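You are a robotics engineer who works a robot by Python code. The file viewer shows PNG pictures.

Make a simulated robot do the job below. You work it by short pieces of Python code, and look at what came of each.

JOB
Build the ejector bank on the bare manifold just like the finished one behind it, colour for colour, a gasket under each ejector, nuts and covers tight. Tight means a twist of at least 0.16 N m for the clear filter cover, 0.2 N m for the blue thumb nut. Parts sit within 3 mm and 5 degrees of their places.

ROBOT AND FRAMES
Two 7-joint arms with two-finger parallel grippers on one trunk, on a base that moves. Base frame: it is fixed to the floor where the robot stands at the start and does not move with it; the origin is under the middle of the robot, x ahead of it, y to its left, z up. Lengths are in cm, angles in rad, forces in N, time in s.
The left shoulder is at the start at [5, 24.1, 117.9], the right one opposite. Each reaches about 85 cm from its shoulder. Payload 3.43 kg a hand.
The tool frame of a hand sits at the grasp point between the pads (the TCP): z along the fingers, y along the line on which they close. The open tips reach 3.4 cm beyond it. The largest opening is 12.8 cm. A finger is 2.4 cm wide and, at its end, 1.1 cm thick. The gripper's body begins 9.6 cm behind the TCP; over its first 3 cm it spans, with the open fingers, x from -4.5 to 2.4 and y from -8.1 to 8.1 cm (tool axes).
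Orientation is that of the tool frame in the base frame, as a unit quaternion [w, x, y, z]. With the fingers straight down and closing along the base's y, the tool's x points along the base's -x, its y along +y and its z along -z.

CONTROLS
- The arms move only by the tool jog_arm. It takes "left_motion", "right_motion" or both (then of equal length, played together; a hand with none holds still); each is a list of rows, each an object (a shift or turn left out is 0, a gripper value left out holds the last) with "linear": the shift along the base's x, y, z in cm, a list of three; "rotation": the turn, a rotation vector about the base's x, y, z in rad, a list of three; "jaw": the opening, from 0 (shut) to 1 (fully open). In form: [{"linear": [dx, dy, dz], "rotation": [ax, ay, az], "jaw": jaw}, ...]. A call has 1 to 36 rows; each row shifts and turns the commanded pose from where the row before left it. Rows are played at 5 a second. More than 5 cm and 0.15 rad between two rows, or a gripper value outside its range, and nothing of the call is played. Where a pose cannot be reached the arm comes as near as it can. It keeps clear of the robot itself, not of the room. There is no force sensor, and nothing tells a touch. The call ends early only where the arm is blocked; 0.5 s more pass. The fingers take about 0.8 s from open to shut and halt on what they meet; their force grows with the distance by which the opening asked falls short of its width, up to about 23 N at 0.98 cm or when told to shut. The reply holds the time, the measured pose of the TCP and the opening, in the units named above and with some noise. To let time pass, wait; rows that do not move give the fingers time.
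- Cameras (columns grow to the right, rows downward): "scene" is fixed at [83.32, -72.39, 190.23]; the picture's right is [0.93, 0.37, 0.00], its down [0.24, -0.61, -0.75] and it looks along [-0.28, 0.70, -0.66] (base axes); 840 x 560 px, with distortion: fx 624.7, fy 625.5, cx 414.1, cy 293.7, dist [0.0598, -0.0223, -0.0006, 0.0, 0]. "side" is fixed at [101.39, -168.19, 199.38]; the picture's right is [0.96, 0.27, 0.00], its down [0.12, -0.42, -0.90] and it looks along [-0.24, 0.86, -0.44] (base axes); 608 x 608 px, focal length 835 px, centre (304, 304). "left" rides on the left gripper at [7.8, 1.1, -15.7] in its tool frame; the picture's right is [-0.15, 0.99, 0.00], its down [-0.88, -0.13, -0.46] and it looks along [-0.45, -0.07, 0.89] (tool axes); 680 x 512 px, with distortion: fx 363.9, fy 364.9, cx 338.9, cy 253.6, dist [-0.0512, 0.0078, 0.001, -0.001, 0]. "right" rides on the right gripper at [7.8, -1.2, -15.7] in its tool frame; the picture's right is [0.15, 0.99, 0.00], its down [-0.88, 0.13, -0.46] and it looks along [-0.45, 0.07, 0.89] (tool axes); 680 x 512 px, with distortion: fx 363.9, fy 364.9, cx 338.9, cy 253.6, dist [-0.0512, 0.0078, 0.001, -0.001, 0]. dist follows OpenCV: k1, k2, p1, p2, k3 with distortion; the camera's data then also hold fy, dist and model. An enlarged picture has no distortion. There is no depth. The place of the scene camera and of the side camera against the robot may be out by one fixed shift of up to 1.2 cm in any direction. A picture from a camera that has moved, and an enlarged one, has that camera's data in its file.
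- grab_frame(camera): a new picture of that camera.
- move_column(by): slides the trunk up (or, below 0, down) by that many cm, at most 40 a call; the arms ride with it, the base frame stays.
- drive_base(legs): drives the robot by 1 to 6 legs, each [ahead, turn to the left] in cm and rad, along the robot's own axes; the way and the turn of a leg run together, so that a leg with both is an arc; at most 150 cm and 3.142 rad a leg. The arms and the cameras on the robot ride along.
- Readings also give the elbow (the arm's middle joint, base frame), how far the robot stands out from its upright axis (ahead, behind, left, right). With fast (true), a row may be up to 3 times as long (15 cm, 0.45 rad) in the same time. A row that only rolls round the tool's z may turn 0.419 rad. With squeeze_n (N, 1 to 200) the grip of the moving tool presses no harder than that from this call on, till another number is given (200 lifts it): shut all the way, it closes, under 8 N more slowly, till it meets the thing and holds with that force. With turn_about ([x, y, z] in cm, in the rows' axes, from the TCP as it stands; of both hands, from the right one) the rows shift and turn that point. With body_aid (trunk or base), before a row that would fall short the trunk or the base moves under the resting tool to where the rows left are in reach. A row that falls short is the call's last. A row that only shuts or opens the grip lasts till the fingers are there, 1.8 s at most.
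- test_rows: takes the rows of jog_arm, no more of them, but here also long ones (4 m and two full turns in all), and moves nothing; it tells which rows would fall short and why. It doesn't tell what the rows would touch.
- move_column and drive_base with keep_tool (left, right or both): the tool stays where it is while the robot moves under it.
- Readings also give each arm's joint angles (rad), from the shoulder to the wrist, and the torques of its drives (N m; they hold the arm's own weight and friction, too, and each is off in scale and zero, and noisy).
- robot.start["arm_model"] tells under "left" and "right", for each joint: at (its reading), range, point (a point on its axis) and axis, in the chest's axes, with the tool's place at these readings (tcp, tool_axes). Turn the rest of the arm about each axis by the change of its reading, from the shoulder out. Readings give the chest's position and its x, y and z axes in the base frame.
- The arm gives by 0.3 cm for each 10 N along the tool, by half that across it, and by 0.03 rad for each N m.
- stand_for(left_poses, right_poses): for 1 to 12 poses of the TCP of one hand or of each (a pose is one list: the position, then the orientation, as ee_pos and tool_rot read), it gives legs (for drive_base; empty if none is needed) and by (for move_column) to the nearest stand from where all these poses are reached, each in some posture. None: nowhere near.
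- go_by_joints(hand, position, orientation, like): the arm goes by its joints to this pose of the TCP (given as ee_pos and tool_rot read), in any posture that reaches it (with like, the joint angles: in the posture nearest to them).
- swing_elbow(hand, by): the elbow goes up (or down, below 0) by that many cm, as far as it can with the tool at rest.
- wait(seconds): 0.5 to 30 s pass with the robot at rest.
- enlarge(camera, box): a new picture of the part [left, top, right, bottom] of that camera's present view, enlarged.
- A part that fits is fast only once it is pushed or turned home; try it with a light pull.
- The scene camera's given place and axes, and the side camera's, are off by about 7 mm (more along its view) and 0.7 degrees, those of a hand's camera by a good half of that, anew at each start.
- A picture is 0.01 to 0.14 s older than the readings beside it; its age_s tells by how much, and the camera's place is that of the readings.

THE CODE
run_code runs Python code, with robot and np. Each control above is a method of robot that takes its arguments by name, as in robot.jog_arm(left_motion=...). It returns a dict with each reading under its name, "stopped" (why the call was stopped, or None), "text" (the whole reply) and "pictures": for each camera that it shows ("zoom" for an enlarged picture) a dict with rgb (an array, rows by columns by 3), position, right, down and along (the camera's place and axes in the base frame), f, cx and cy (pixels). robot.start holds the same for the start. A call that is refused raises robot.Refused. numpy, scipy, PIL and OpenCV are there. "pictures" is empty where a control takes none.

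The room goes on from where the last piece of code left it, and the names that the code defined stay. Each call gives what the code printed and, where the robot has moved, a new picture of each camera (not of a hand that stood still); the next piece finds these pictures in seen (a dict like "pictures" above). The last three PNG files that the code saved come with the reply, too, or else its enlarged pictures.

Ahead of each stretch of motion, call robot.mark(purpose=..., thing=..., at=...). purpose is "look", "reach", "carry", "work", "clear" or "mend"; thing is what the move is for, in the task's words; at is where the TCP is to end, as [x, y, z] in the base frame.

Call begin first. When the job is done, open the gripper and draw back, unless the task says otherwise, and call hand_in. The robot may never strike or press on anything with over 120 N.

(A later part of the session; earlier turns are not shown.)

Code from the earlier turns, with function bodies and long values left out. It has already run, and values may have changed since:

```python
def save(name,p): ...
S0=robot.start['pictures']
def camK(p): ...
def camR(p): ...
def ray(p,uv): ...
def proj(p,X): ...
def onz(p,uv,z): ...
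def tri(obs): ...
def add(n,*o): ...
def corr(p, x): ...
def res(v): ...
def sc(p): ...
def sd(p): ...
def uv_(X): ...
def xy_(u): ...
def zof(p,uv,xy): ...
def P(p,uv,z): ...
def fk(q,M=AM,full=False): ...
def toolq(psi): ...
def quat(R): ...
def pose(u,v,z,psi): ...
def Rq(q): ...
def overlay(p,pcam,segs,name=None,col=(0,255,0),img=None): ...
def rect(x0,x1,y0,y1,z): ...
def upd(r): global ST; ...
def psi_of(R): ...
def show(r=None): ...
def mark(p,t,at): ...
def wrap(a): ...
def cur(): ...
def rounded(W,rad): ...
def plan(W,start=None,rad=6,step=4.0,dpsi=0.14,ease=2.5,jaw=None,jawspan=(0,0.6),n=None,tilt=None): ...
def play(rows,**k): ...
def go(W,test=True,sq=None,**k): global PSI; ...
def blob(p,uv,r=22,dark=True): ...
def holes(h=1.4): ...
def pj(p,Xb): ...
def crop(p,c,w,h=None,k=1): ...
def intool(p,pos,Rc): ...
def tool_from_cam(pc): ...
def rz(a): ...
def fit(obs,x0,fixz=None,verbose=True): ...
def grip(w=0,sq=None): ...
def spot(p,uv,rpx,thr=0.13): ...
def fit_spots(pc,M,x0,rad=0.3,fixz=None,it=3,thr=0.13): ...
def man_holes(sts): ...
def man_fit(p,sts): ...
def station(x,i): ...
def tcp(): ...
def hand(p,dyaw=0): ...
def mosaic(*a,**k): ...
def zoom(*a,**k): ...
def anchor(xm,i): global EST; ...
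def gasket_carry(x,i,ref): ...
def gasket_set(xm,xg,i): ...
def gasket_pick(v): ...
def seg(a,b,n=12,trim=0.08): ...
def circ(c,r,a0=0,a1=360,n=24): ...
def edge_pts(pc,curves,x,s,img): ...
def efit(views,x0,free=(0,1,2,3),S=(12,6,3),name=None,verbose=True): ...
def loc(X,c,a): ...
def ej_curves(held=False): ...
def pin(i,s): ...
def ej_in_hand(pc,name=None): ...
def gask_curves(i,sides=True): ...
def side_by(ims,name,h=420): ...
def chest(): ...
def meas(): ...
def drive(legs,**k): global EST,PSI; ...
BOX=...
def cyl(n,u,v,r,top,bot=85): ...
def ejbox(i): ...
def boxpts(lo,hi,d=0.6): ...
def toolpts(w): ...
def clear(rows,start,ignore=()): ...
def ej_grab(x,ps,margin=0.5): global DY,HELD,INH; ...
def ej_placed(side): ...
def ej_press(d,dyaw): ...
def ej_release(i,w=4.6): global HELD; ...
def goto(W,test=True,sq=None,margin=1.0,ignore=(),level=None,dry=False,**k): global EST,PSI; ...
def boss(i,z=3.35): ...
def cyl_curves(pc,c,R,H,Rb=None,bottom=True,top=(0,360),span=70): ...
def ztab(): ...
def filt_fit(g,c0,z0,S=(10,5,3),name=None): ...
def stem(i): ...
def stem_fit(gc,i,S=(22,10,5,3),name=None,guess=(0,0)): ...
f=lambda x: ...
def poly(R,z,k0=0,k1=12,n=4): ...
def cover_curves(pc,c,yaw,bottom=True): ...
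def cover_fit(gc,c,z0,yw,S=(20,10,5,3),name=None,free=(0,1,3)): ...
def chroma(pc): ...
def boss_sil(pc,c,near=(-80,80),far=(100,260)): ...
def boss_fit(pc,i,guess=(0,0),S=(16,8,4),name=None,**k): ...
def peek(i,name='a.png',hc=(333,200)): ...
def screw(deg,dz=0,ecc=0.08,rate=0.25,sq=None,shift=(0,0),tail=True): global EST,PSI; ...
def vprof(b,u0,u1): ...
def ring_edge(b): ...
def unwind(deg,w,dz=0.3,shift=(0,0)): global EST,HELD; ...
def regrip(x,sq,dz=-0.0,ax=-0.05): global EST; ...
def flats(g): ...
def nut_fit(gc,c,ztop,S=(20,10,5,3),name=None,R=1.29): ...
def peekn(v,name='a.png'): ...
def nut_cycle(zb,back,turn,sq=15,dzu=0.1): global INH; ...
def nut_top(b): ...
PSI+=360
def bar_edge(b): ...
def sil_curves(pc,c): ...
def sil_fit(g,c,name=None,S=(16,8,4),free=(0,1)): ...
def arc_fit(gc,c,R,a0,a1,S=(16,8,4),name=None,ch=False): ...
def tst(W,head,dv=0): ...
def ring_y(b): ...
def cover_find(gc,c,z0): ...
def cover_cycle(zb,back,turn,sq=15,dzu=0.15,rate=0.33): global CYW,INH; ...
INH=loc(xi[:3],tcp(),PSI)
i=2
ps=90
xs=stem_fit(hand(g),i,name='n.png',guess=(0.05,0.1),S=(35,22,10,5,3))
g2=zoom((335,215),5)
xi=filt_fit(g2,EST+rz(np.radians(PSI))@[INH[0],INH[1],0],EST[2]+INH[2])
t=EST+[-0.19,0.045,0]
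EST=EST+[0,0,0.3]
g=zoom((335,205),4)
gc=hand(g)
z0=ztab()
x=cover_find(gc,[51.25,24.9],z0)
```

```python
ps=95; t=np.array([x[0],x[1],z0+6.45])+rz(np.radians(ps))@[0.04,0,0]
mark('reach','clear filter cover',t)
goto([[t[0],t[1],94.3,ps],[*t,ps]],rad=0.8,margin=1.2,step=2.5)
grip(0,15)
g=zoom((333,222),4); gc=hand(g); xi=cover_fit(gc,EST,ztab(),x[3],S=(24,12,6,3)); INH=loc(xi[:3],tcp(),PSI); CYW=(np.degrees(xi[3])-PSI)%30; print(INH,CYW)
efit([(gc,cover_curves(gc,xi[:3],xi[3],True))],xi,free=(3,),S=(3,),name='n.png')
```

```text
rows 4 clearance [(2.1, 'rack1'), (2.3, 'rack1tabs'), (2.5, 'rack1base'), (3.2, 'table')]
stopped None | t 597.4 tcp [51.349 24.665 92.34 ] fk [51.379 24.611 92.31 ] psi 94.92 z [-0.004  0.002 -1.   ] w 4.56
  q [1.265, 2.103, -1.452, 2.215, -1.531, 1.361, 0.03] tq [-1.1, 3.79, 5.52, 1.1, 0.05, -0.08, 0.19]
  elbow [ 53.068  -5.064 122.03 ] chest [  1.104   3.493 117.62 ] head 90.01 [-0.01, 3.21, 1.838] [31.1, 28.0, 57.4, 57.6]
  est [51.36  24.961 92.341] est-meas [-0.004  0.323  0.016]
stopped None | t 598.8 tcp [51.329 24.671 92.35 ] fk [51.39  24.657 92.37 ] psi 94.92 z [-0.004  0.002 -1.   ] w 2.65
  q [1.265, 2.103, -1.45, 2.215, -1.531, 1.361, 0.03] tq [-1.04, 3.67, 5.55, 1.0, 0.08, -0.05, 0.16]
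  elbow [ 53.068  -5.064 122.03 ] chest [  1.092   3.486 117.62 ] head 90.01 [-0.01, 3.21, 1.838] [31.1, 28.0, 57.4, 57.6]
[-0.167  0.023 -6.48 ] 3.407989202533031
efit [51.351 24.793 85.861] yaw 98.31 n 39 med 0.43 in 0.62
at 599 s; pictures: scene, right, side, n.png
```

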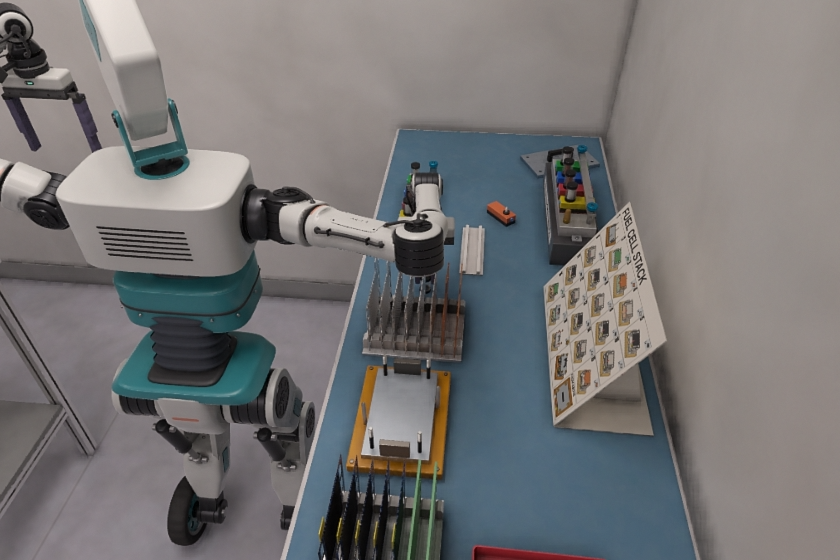

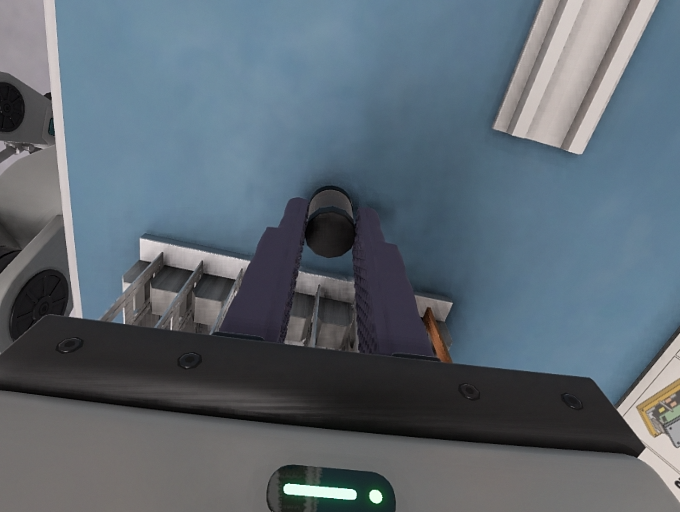

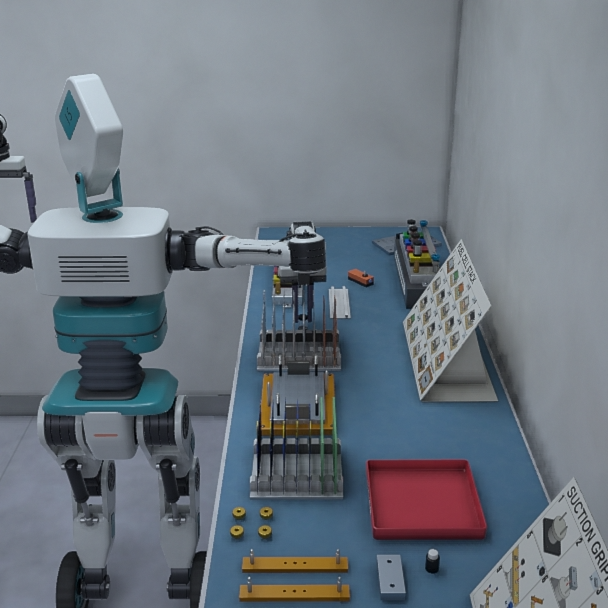

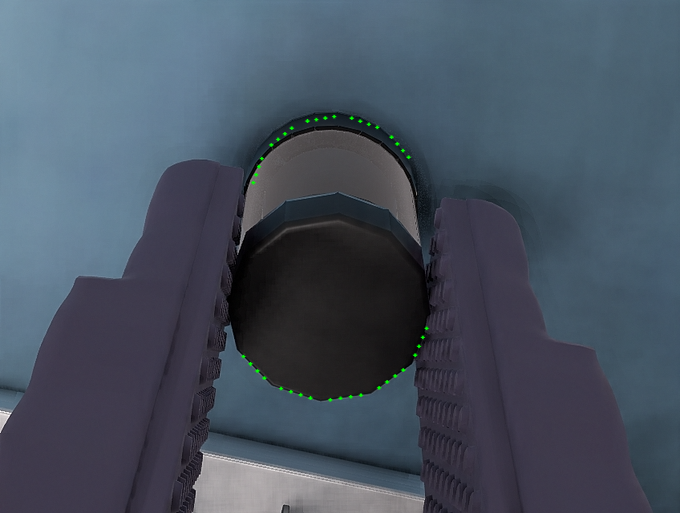

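```python
HELD=([-1.55,-1.35,2.0],[1.2,1.35,6.48]); i=2; ps=258
t=stem(i)+[0.0,0.25,0]-rz(np.radians(ps))@[INH[0],INH[1],0]; t[2]=95.7-INH[2]
mark('carry','clear filter cover to the blue ejector',[t[0],t[1],98.8])
goto([[EST[0],EST[1]+0.8,98,97],[53,40,103.5,160],[51,57,104,225],[t[0],t[1],104,254],[*t,ps]],rad=3.5,margin=0.4,ignore=('table',))
g=zoom((335,185),5); gc=hand(g); dz=(EST-meas())[2]
xr=arc_fit(gc,stem(i)+[0.0,0.25,dz-0.25],1.0,-60,60,S=(20,8,4),name='f.png')
g2=zoom((333,222),4); xi=cover_fit(hand(g2),EST,EST[2]+INH[2],np.radians(PSI+CYW),S=(24,12,5,3)); print('boss-cover',xr[:2]-xi[:2],loc(xi[:3],tcp(),PSI))
_,b=peek(2)
```

```text
rows 24 clearance [(0.6, 'stem2'), (2.3, 'rack1base'), (2.3, 'rack1tabs'), (2.3, 'stem1')]
stopped None | t 604.0 tcp [ 44.256  60.403 102.06 ] fk [ 44.228  60.472 102.05 ] psi -101.95 z [ 0.002 -0.003 -1.   ] w 2.65
  q [1.515, 0.784, -1.138, 0.955, -1.841, 1.869, -2.813] tq [12.95, 0.46, 4.67, 2.54, 0.04, -0.05, 0.15]
  elbow [ 45.967  31.443 117.45 ] chest [  1.076   3.428 117.92 ] head 90.01 [-0.01, 3.21, 1.838] [61.8, 28.0, 57.6, 51.5]
  est [ 44.283  60.862 102.18 ] est-meas [0.04  0.424 0.125]
efit [44.311 60.972 91.975] yaw 0.00 n 20 med 0.12 in 1.00
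boss-cover [-0.021 -0.039] [-0.157  0.017 -6.48 ]
at 604 s; pictures: scene, right, side, f.png, a.png
```

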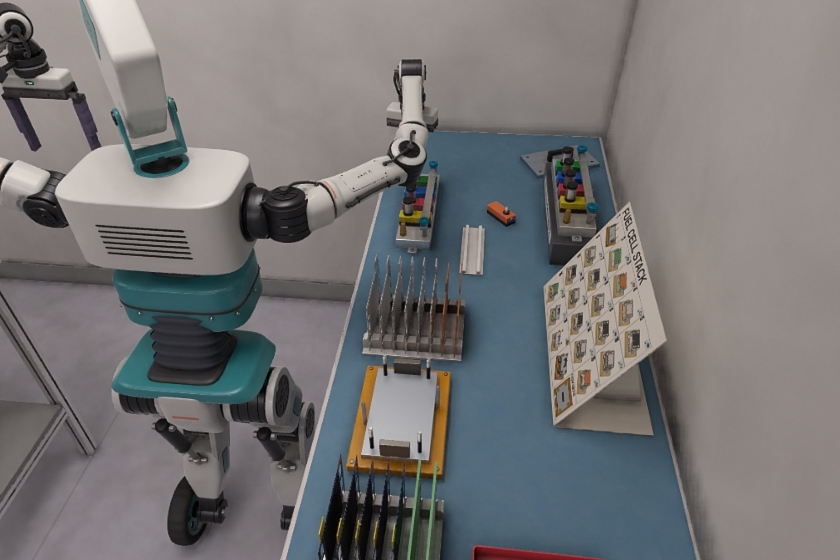

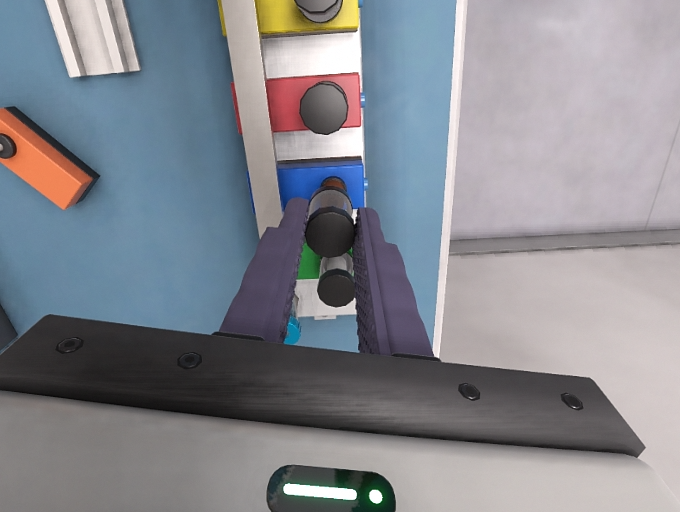

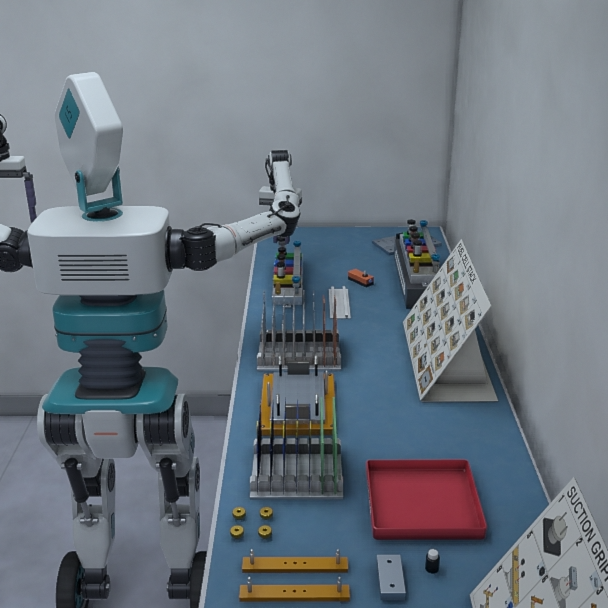

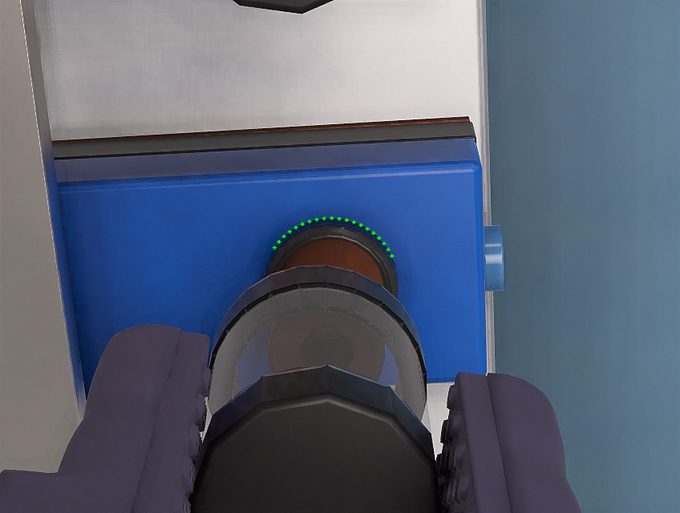

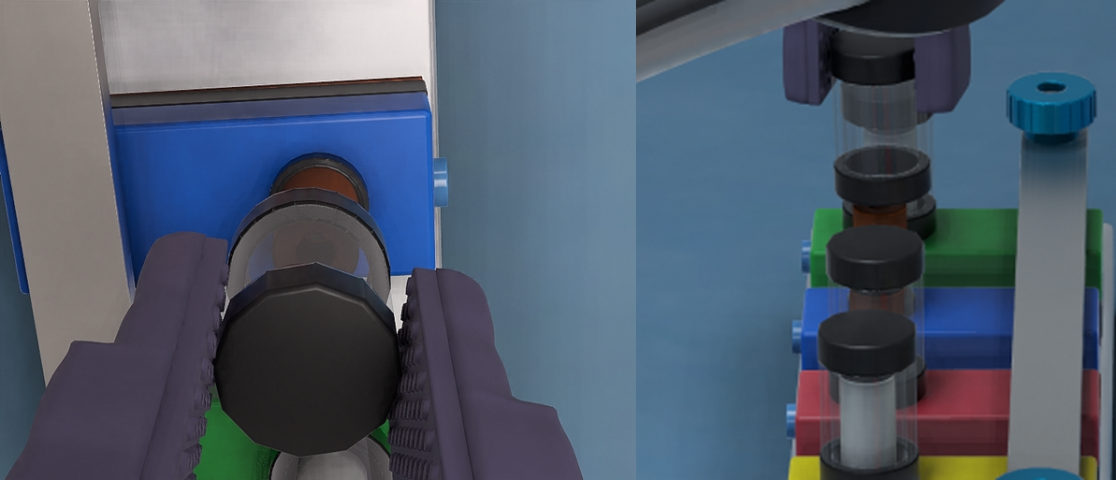

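```python
t=EST+[-0.05,-0.04,0]; t[2]=92.1-INH[2]+(EST-meas())[2]
goto([[t[0],t[1],101.5,ps],[*t,ps]],rad=0.2,margin=-5,step=0.9)
g,b0=peek(2); bot=meas()[2]+INH[2]; print('bottom',bot); assert 92.15<bot<92.6
mark('work','clear filter cover on the blue ejector',[EST[0],EST[1],98.3])
r=screw(325,dz=0.0,ecc=INH[0]+0.06,rate=0.28)
g,b=peek(2); print('bottom',meas()[2]+INH[2]); side_by([g,b0,b],'a.png',480)
```

```text
rows 7 clearance [(-0.6, 'stem2'), (0.5, 'ej2'), (2.3, 'bar'), (2.5, 'ej3')]
stopped None | t 605.5 tcp [44.1   60.362 98.89 ] fk [44.191 60.475 98.836] psi -102.11 z [ 0.002 -0.003 -1.   ] w 2.65
  q [1.449, 0.801, -1.141, 0.983, -1.836, 1.806, -2.8] tq [10.93, 1.29, 4.19, 2.74, 0.23, -0.01, 0.22]
  elbow [ 46.272  31.194 115.68 ] chest [  1.056   3.392 117.93 ] head 90.01 [0.0, 3.21, 1.838] [61.8, 28.0, 57.6, 51.9]
  est [44.233 60.822 98.705] est-meas [ 0.087  0.403 -0.158]
bottom 92.38292798214371
stopped None | t 610.3 tcp [44.185 60.329 98.69 ] fk [44.27  60.365 98.641] psi -67.04 z [ 0.003 -0.003 -1.   ] w 2.65
  q [1.323, 0.747, -0.841, 0.993, -2.056, 1.916, 2.834] tq [12.46, 2.94, 4.46, 3.73, 0.04, 0.78, 0.21]
  elbow [ 45.23  31.86 112.79] chest [  1.005   3.395 117.49 ] head 90.02 [-0.01, 3.22, 1.838] [61.7, 28.0, 57.4, 51.2]
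  PSI -67 lag -0.04 est-meas [0.069 0.481 0.039] z 98.67 tq7 0.21
bottom 92.18547502036887
at 610 s; pictures: scene, right, side, a.png
```

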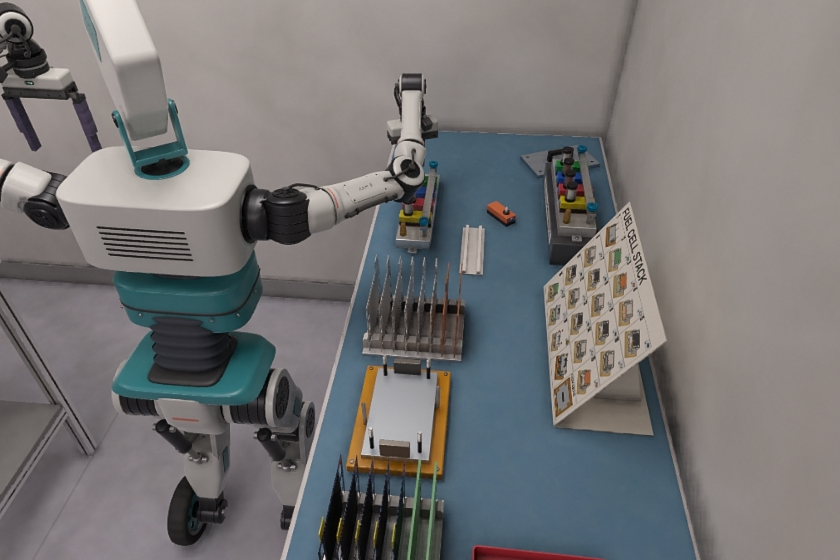

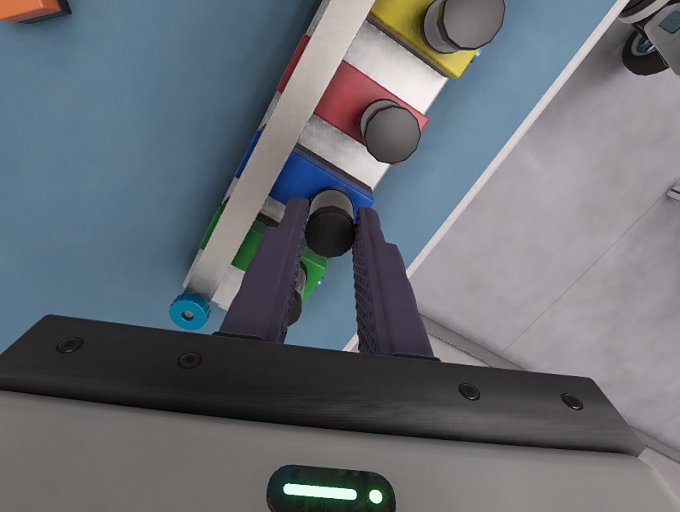

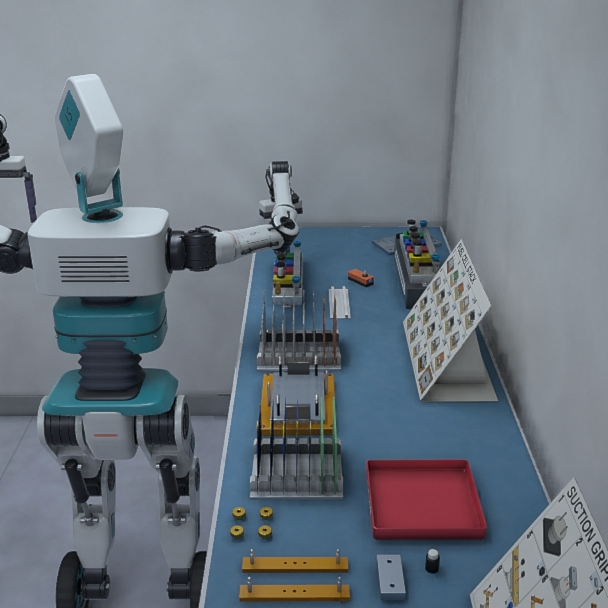

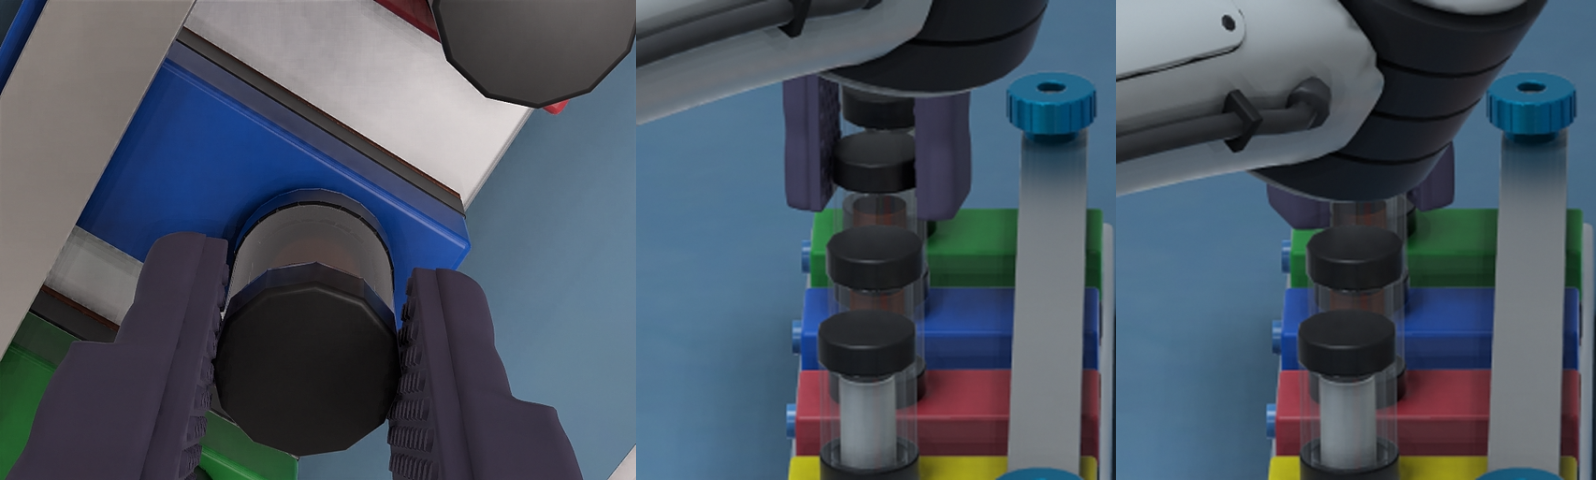

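```python
zb=92.23
for k in range(2):
    r=cover_cycle(zb,325,325,dzu=0.15); zb-=0.136
    if r['right_joint torques'][6]>0.33: break
g,b=peek(2)
```

```text
stopped None | t 611.2 tcp [44.205 60.365 98.78 ] fk [44.216 60.337 98.726] psi -67.14 z [ 0.003 -0.003 -1.   ] w 3.87
  q [1.325, 0.745, -0.841, 0.991, -2.056, 1.918, 2.834] tq [13.84, 2.62, 4.32, 3.94, 0.1, 0.09, 0.15]
  elbow [ 45.108  31.831 113.12 ] chest [  1.014   3.351 117.49 ] head 90.01 [-0.01, 3.21, 1.838] [61.7, 28.0, 57.4, 51.2]
stopped None | t 615.0 tcp [44.276 60.553 99.   ] fk [44.287 60.434 98.836] psi -101.95 z [-0.001 -0.003 -1.   ] w 3.87
  q [1.504, 0.815, -1.239, 0.981, -1.77, 1.778, -2.793] tq [13.34, 1.26, 5.18, 2.45, 0.07, 0.02, 0.12]
  elbow [ 46.414  30.99  116.64 ] chest [  1.014   3.351 117.49 ] head 90.01 [-0.01, 3.21, 1.838] [61.8, 28.0, 57.4, 52.0]
  PSI 258 lag 0.05 est-meas [ 0.017  0.446 -0.063] z 98.92 tq7 0.12
  cover rel [-0.034 -0.016 -6.688] 7.5748219649306066
stopped None | t 616.2 tcp [44.26  60.454 98.63 ] fk [44.203 60.404 98.517] psi -101.79 z [ 0.001 -0.002 -1.   ] w 2.67
  q [1.497, 0.817, -1.239, 0.988, -1.77, 1.773, -2.793] tq [13.16, 0.91, 5.16, 2.26, 0.18, 0.01, 0.16]
  elbow [ 46.389  31.09  116.36 ] chest [  1.016   3.361 117.49 ] head 90.01 [-0.01, 3.21, 1.838] [61.8, 28.0, 57.4, 52.0]
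stopped None | t 620.4 tcp [44.243 60.469 98.44 ] fk [44.135 60.475 98.565] psi -67.14 z [ 0.003  0.    -1.   ] w 2.67
  q [1.337, 0.752, -0.881, 0.986, -2.026, 1.899, 2.841] tq [11.39, 1.97, 3.88, 3.07, 0.02, 0.32, 0.2]
  elbow [ 45.163  31.993 113.43 ] chest [  0.979   3.413 117.6  ] head 90.02 [-0.01, 3.22, 1.838] [61.8, 28.0, 57.4, 51.3]
  PSI -67 lag -0.14 est-meas [ 0.073  0.454 -0.11 ] z 98.5 tq7 0.2
stopped None | t 621.3 tcp [44.211 60.426 98.49 ] fk [44.134 60.464 98.637] psi -67.14 z [ 0.003 -0.003 -1.   ] w 3.87
  q [1.339, 0.752, -0.883, 0.988, -2.026, 1.901, 2.843] tq [13.65, 2.62, 4.73, 3.86, 0.13, 0.03, 0.12]
  elbow [ 45.486  31.656 113.32 ] chest [  1.003   3.427 117.6  ] head 90.01 [-0.01, 3.22, 1.838] [61.8, 28.0, 57.4, 51.3]
stopped None | t 625.0 tcp [44.341 60.484 98.36 ] fk [44.293 60.566 98.568] psi -101.79 z [-0.001 -0.003 -1.   ] w 3.87
  q [1.504, 0.815, -1.253, 0.976, -1.761, 1.766, -2.803] tq [12.88, 1.18, 4.91, 2.65, 0.11, -0.08, 0.17]
  elbow [ 46.34   31.175 116.6  ] chest [  0.991   3.42  117.6  ] head 90.01 [-0.01, 3.22, 1.838] [61.9, 28.0, 57.4, 52.0]
  PSI 258 lag 0.21 est-meas [-0.007  0.406  0.078] z 98.46 tq7 0.17
  cover rel [ 0.007 -0.071 -6.37 ] 11.770285557609213
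stopped None | t 626.2 tcp [44.258 60.485 98.26 ] fk [44.172 60.509 98.546] psi -102.11 z [ 0.001 -0.002 -1.   ] w 2.71
  q [1.503, 0.815, -1.253, 0.981, -1.761, 1.768, -2.791] tq [13.13, 0.97, 5.13, 2.52, 0.01, 0.04, 0.2]
  elbow [ 46.34   31.175 116.6  ] chest [  0.991   3.42  117.6  ] head 90.01 [-0.01, 3.21, 1.838] [61.8, 28.0, 57.4, 52.0]
stopped None | t 630.4 tcp [44.074 60.494 98.28 ] fk [44.302 60.453 98.247] psi -67.30 z [ 0.    -0.003 -1.   ] w 2.65
  q [1.337, 0.757, -0.892, 0.991, -2.018, 1.894, 2.847] tq [13.7, 2.19, 5.15, 3.85, 0.3, 0.51, 0.24]
  elbow [ 45.538  31.58  113.01 ] chest [  1.13    3.475 117.5  ] head 90.03 [-0.01, 3.22, 1.838] [61.8, 28.0, 57.4, 51.4]
  PSI -67 lag -0.3 est-meas [0.022 0.415 0.096] z 98.26 tq7 0.24
at 630 s; pictures: scene, right, side, a.png
```

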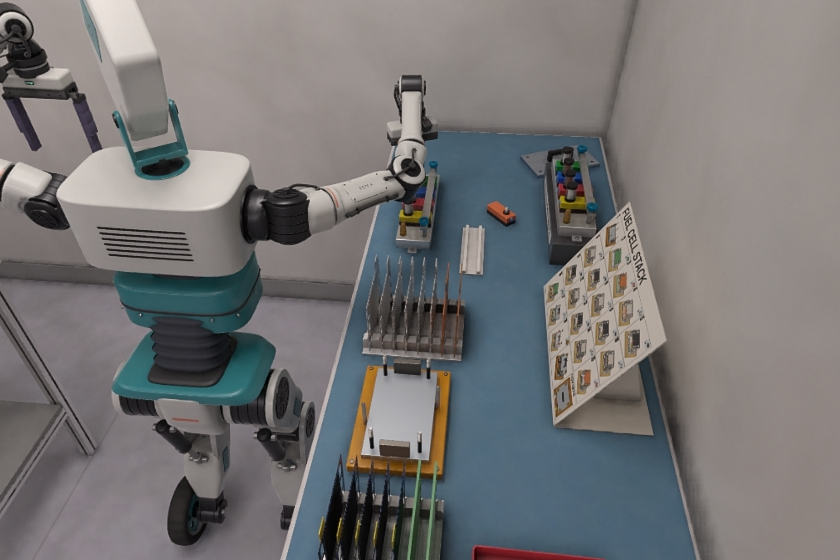

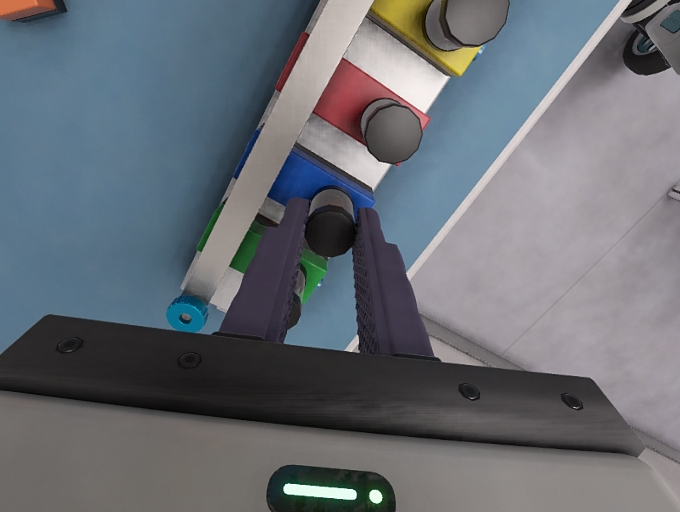

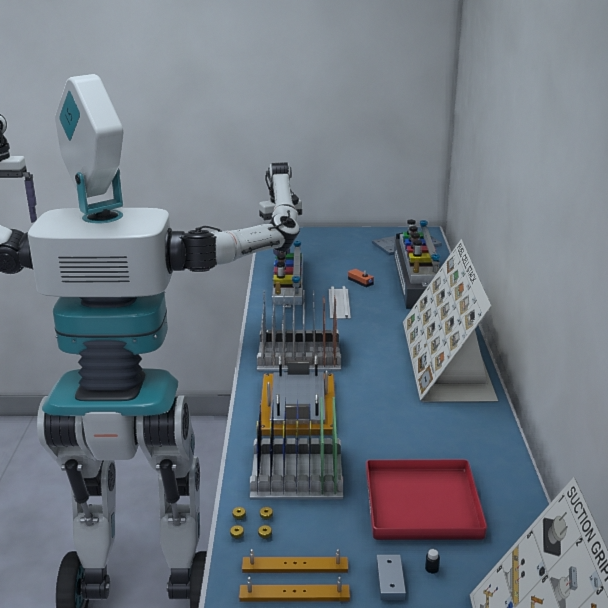

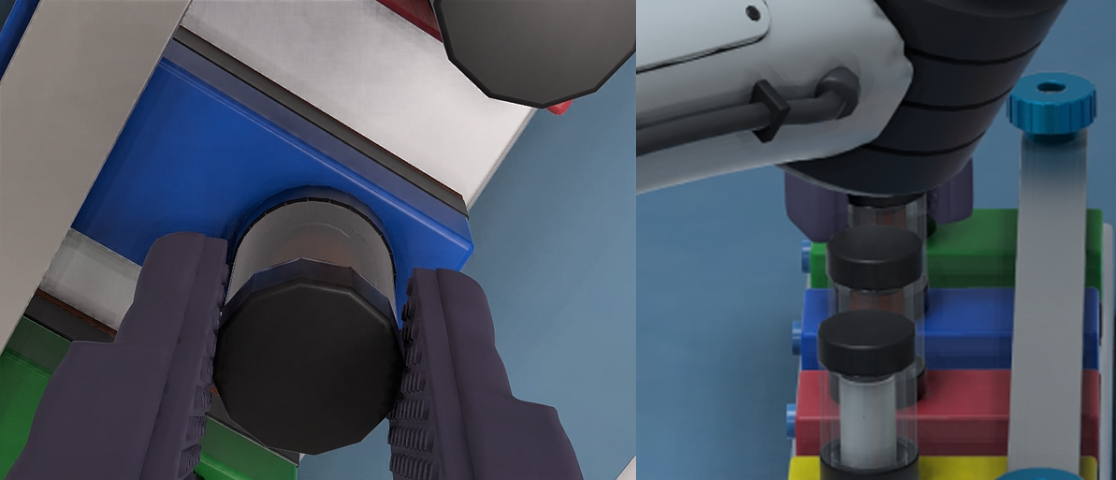

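```python
cover_cycle(zb,165,0,sq=19)
g0=zoom((333,222),4); a0=flats(g0)
r=screw(128,dz=-0.04,ecc=0.05,rate=0.2)
g1=zoom((333,222),4); a1=flats(g1); g,b=peek(2)
```

```text
stopped None | t 631.5 tcp [44.278 60.521 98.56 ] fk [44.233 60.536 98.532] psi -67.30 z [ 0.    -0.003 -1.   ] w 3.88
  q [1.342, 0.754, -0.894, 0.986, -2.018, 1.895, 2.845] tq [13.61, 1.82, 4.34, 3.44, 0.06, 0.01, 0.16]
  elbow [ 45.234  31.911 113.36 ] chest [  1.089   3.476 117.6  ] head 90.01 [-0.01, 3.21, 1.838] [61.8, 28.0, 57.4, 51.3]
stopped None | t 633.8 tcp [44.109 60.205 98.49 ] fk [44.162 60.298 98.536] psi 98.22 z [-0.003 -0.003 -1.   ] w 3.88
  q [1.436, 0.806, -1.117, 1.0, -1.847, 1.819, -0.007] tq [13.7, 1.95, 5.04, 2.54, 0.05, -0.05, 0.22]
  elbow [ 46.257  31.063 115.09 ] chest [  1.092   3.486 117.6  ] head 90.01 [-0.01, 3.21, 1.838] [66.7, 28.0, 57.4, 52.1]
  PSI 98 lag 0.22 est-meas [ 0.117  0.484 -0.003] z 98.51 tq7 0.22
  cover rel [ 0.146 -0.071 -6.555] 25.627814537286014
stopped None | t 634.8 tcp [44.2   60.501 98.42 ] fk [44.331 60.587 98.532] psi 97.81 z [-0.    -0.003 -1.   ] w 2.65
  q [1.44, 0.798, -1.117, 0.976, -1.85, 1.813, -0.012] tq [13.74, 2.46, 4.83, 2.29, -0.42, -0.13, 0.09]
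  elbow [ 45.847  31.309 115.25 ] chest [  1.067   3.472 117.6  ] head 90.02 [-0.01, 3.21, 1.838] [67.0, 28.0, 57.4, 51.8]
  flats at 26.8 [-0.06   0.032 -6.35 ]
stopped None | t 637.8 tcp [44.136 60.57  98.34 ] fk [44.171 60.627 98.413] psi -29.78 z [ 0.008  0.003 -1.   ] w 2.66
  q [1.358, 0.768, -0.942, 0.995, -1.981, 1.871, 2.206] tq [12.0, 1.8, 4.39, 3.07, 0.22, 0.04, 0.42]
  elbow [ 45.506  31.35  113.61 ] chest [  1.089   3.476 117.55 ] head 90.02 [-0.01, 3.22, 1.838] [63.9, 28.0, 57.4, 52.6]
  PSI -30 lag 0.22 est-meas [ 0.092  0.415 -0.112] z 98.38 tq7 0.42
  flats at 20.6 [ 0.046  0.033 -6.35 ]
at 638 s; pictures: scene, right, side, a.png
```

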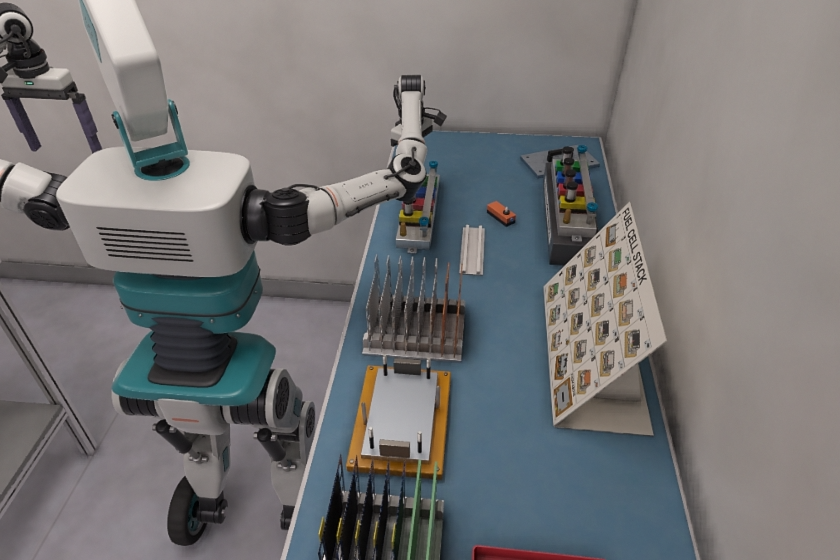

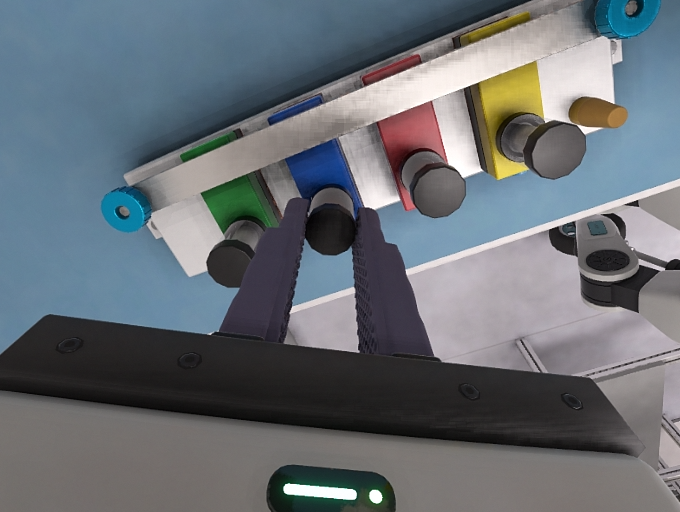

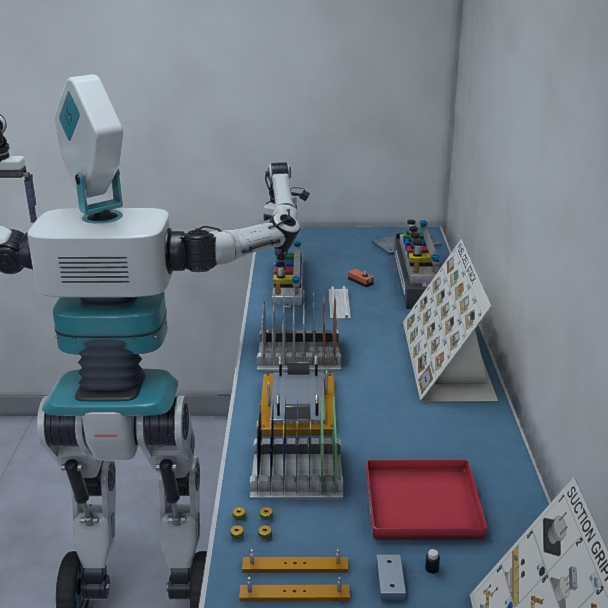

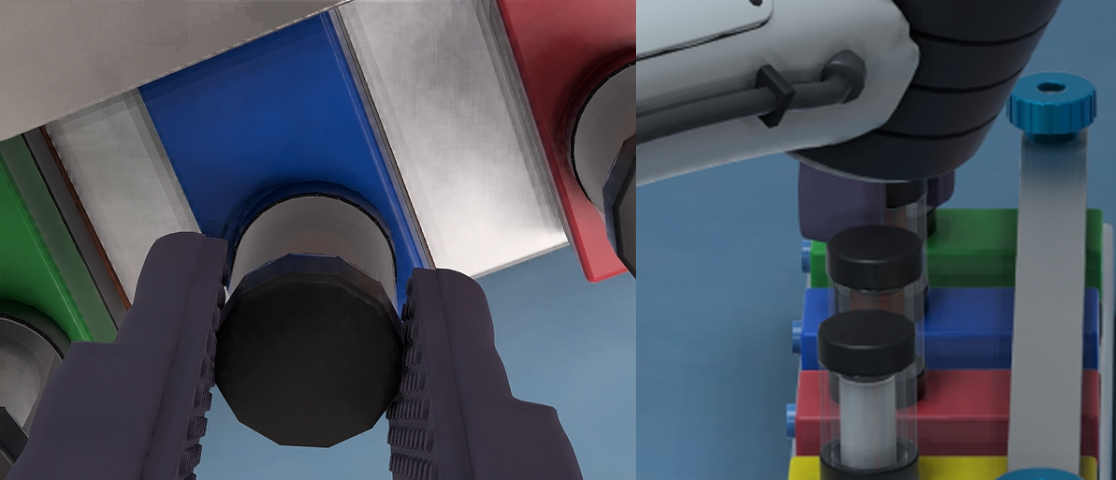

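```python
HELD=None; EST=meas()+[0.08,0.42,0]
mark('clear','clear filter cover on the blue ejector',[39.5,52,107.5])
play([{'jaw':3.9/12.8,'linear':[0,0,0.1]},{'linear':[0,0,0.2]}],squeeze_n=200); EST=EST+[0,0,0.3]
cyl('stem2',44.3,60.85,1.4,96.5,91)
W=[[EST[0],EST[1],104,PSI],[39.5,52,107.5,-5]]
rows=goto(W,rad=2.4,margin=0.6,jaw=12.8,jawspan=(0.5,1.0),ignore=('stem2',),dry=True,step=3)
Q=EST+np.cumsum([uv_(r['linear']) for r in rows],0); print(Q,[round(r.get('jaw',-1),2) for r in rows]); assert all(np.linalg.norm(q[:2]-EST[:2])<0.15 or q[2]>100.8 for q in Q); assert all(q[2]>102 or 'jaw' not in r for q,r in zip(Q,rows))
goto(W,rad=2.4,margin=0.6,jaw=12.8,jawspan=(0.5,1.0),ignore=('stem2',),step=3)
m1=zoom((418,203),5.5,'scene'); m2=zoom((574,190),5.5,'scene'); m3=zoom((288,272),8,'side')
side_by([np.asarray(m1['rgb'])[:,200:640],np.asarray(m2['rgb'])[:,200:640],m3],'a.png',700)
```

```text
stopped None | t 638.7 tcp [44.136 60.57  98.51 ] fk [44.335 60.661 98.708] psi -29.90 z [ 0.008  0.003 -1.   ] w 3.96
  q [1.365, 0.768, -0.942, 0.99, -1.983, 1.874, 2.203] tq [13.55, 2.25, 4.65, 3.51, 0.07, 0.01, 0.16]
  elbow [ 45.424  31.466 113.75 ] chest [  1.089   3.476 117.55 ] head 90.01 [-0.01, 3.21, 1.838] [63.9, 28.0, 57.4, 52.7]
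  rows 8 clearance [(1.1, 'stem3'), (1.6, 'stem1'), (3.3, 'bar'), (3.8, 'ej2')]
[[ 44.234  61.019  99.352]
 [ 44.234  61.019 101.107]
 [ 43.963  60.503 103.613]
 [ 42.908  58.494 104.98 ]
 [ 41.722  56.232 105.857]
 [ 40.568  54.035 106.71 ]
 [ 39.797  52.565 107.281]
 [ 39.5    52.    107.5  ]] [-1, -1, -1, -1, 0.48, 0.65, 0.83, 1.0]
  rows 8 clearance [(1.1, 'stem3'), (1.6, 'stem1'), (3.3, 'bar'), (3.8, 'ej2')]
stopped None | t 640.9 tcp [ 39.573  51.209 107.45 ] fk [ 39.504  51.337 107.369] psi -5.32 z [ 0.004 -0.001 -1.   ] w 12.74
  q [1.738, 1.044, -1.384, 1.513, -1.504, 1.906, 2.152] tq [9.89, -1.52, 6.35, 0.79, 0.12, 0.07, 0.13]
  elbow [ 50.876  25.291 120.9  ] chest [  1.073   3.418 117.74 ] head 90.01 [-0.01, 3.22, 1.838] [56.1, 28.0, 57.5, 56.2]
  est [ 39.5  52.  107.5] est-meas [-0.039  0.727  0.091]
at 641 s; pictures: scene, right, side, a.png
```

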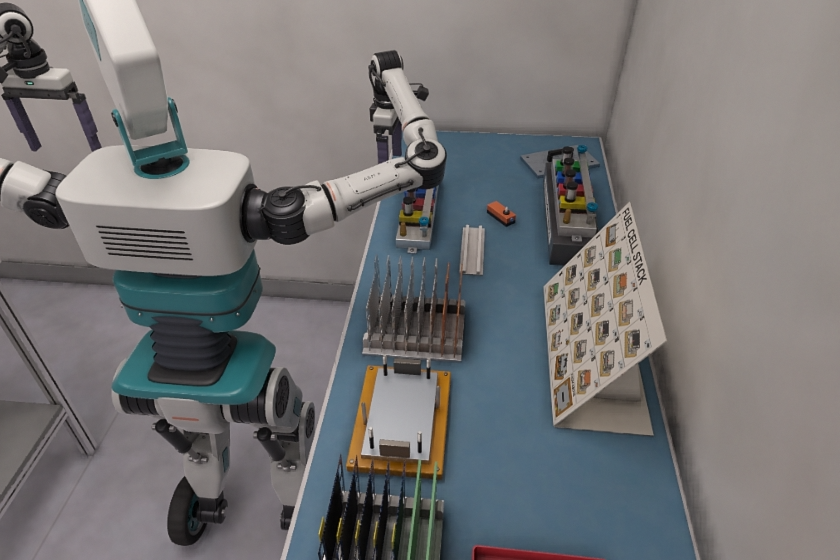

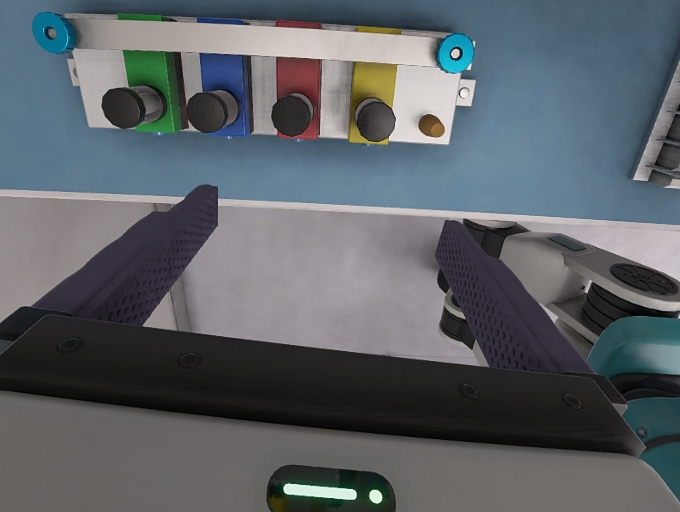

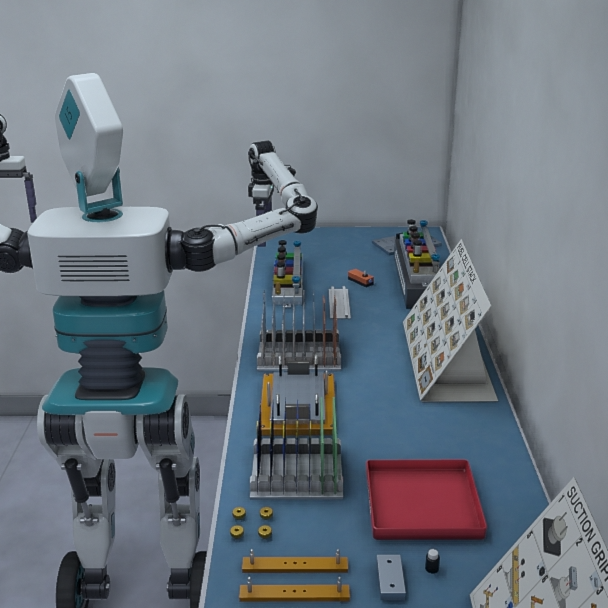

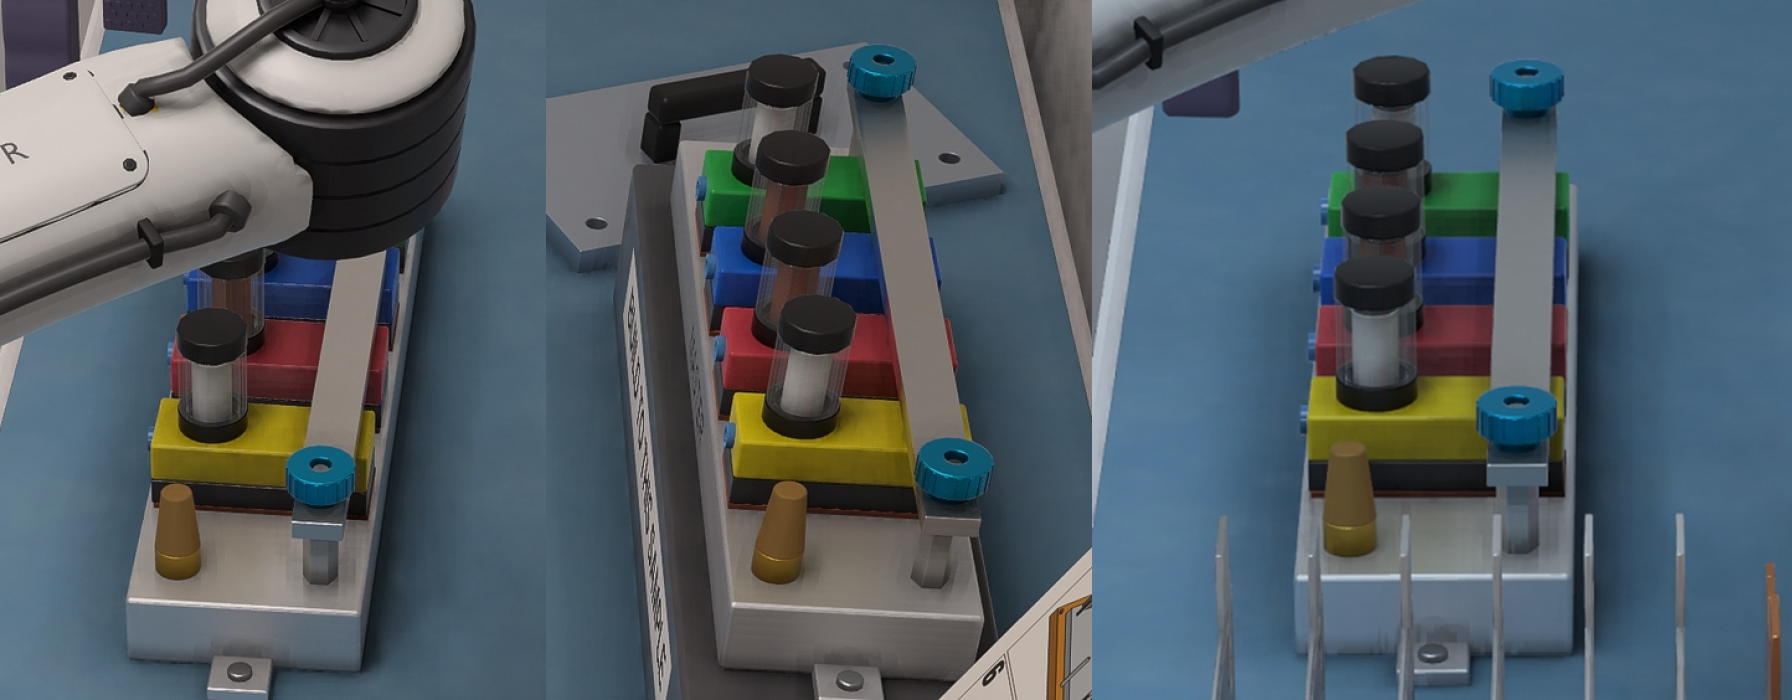

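```python
b=zoom(proj(sd(S0['side']),xy_([49.15,43.25,94]))[0],16,'side'); print('near nut',nut_top(b),bar_edge(b))
gA=zoom((150,80),2.6); gB=zoom((390,90),2.6); side_by([gA,gB],'a.png',560)
dz=(EST-meas())[2]
for i,px in enumerate([(375,120),(292,114),(207,112),(122,107)]):
    gz=zoom(px,5); gc=hand(gz); c=P(gc,proj(gz,onz(seen['right'],px,96.4))[0] if False else (np.asarray(gz['rgb']).shape[1]/2,np.asarray(gz['rgb']).shape[0]/2),96.45+dz)
    x=efit([(gc,[circ([0,0,0],1.36)])],[c[0],c[1],96.42+dz,0],free=(0,1),S=(30,14,6),verbose=False); print('cap',i,x[:2]-stem(i)[:2])
for n,px,v in(('near',(456,53),43.25),('far',(51,33),72.25)):
    gz=zoom(px,5); gc=hand(gz); c=P(gc,(np.asarray(gz['rgb']).shape[1]/2,np.asarray(gz['rgb']).shape[0]/2),94.05+dz); print(n,c[:2]-[49.15,v])
a=np.asarray(S0['scene']['rgb']).astype(np.uint8); c_=np.asarray(robot.grab_frame(camera='scene')['pictures']['scene']['rgb']).astype(np.uint8)
a2=np.asarray(S0['side']['rgb']).astype(np.uint8); c2=np.asarray(robot.grab_frame(camera='side')['pictures']['side']['rgb']).astype(np.uint8)
side_by([a[110:,280:720],c_[110:,280:720]],'b.png',750); side_by([a2[200:,190:],c2[200:,190:]],'c.png',750)
```

```text
near nut [289. 340. 388.] (421, 426)
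cap 0 [-0.151  0.52 ]
cap 1 [-0.191  0.449]
cap 2 [-0.182  0.429]
cap 3 [-0.2    0.402]
near [-0.013  0.437]
far [-1.266 -0.415]
at 641 s; pictures: a.png, b.png, c.png
```

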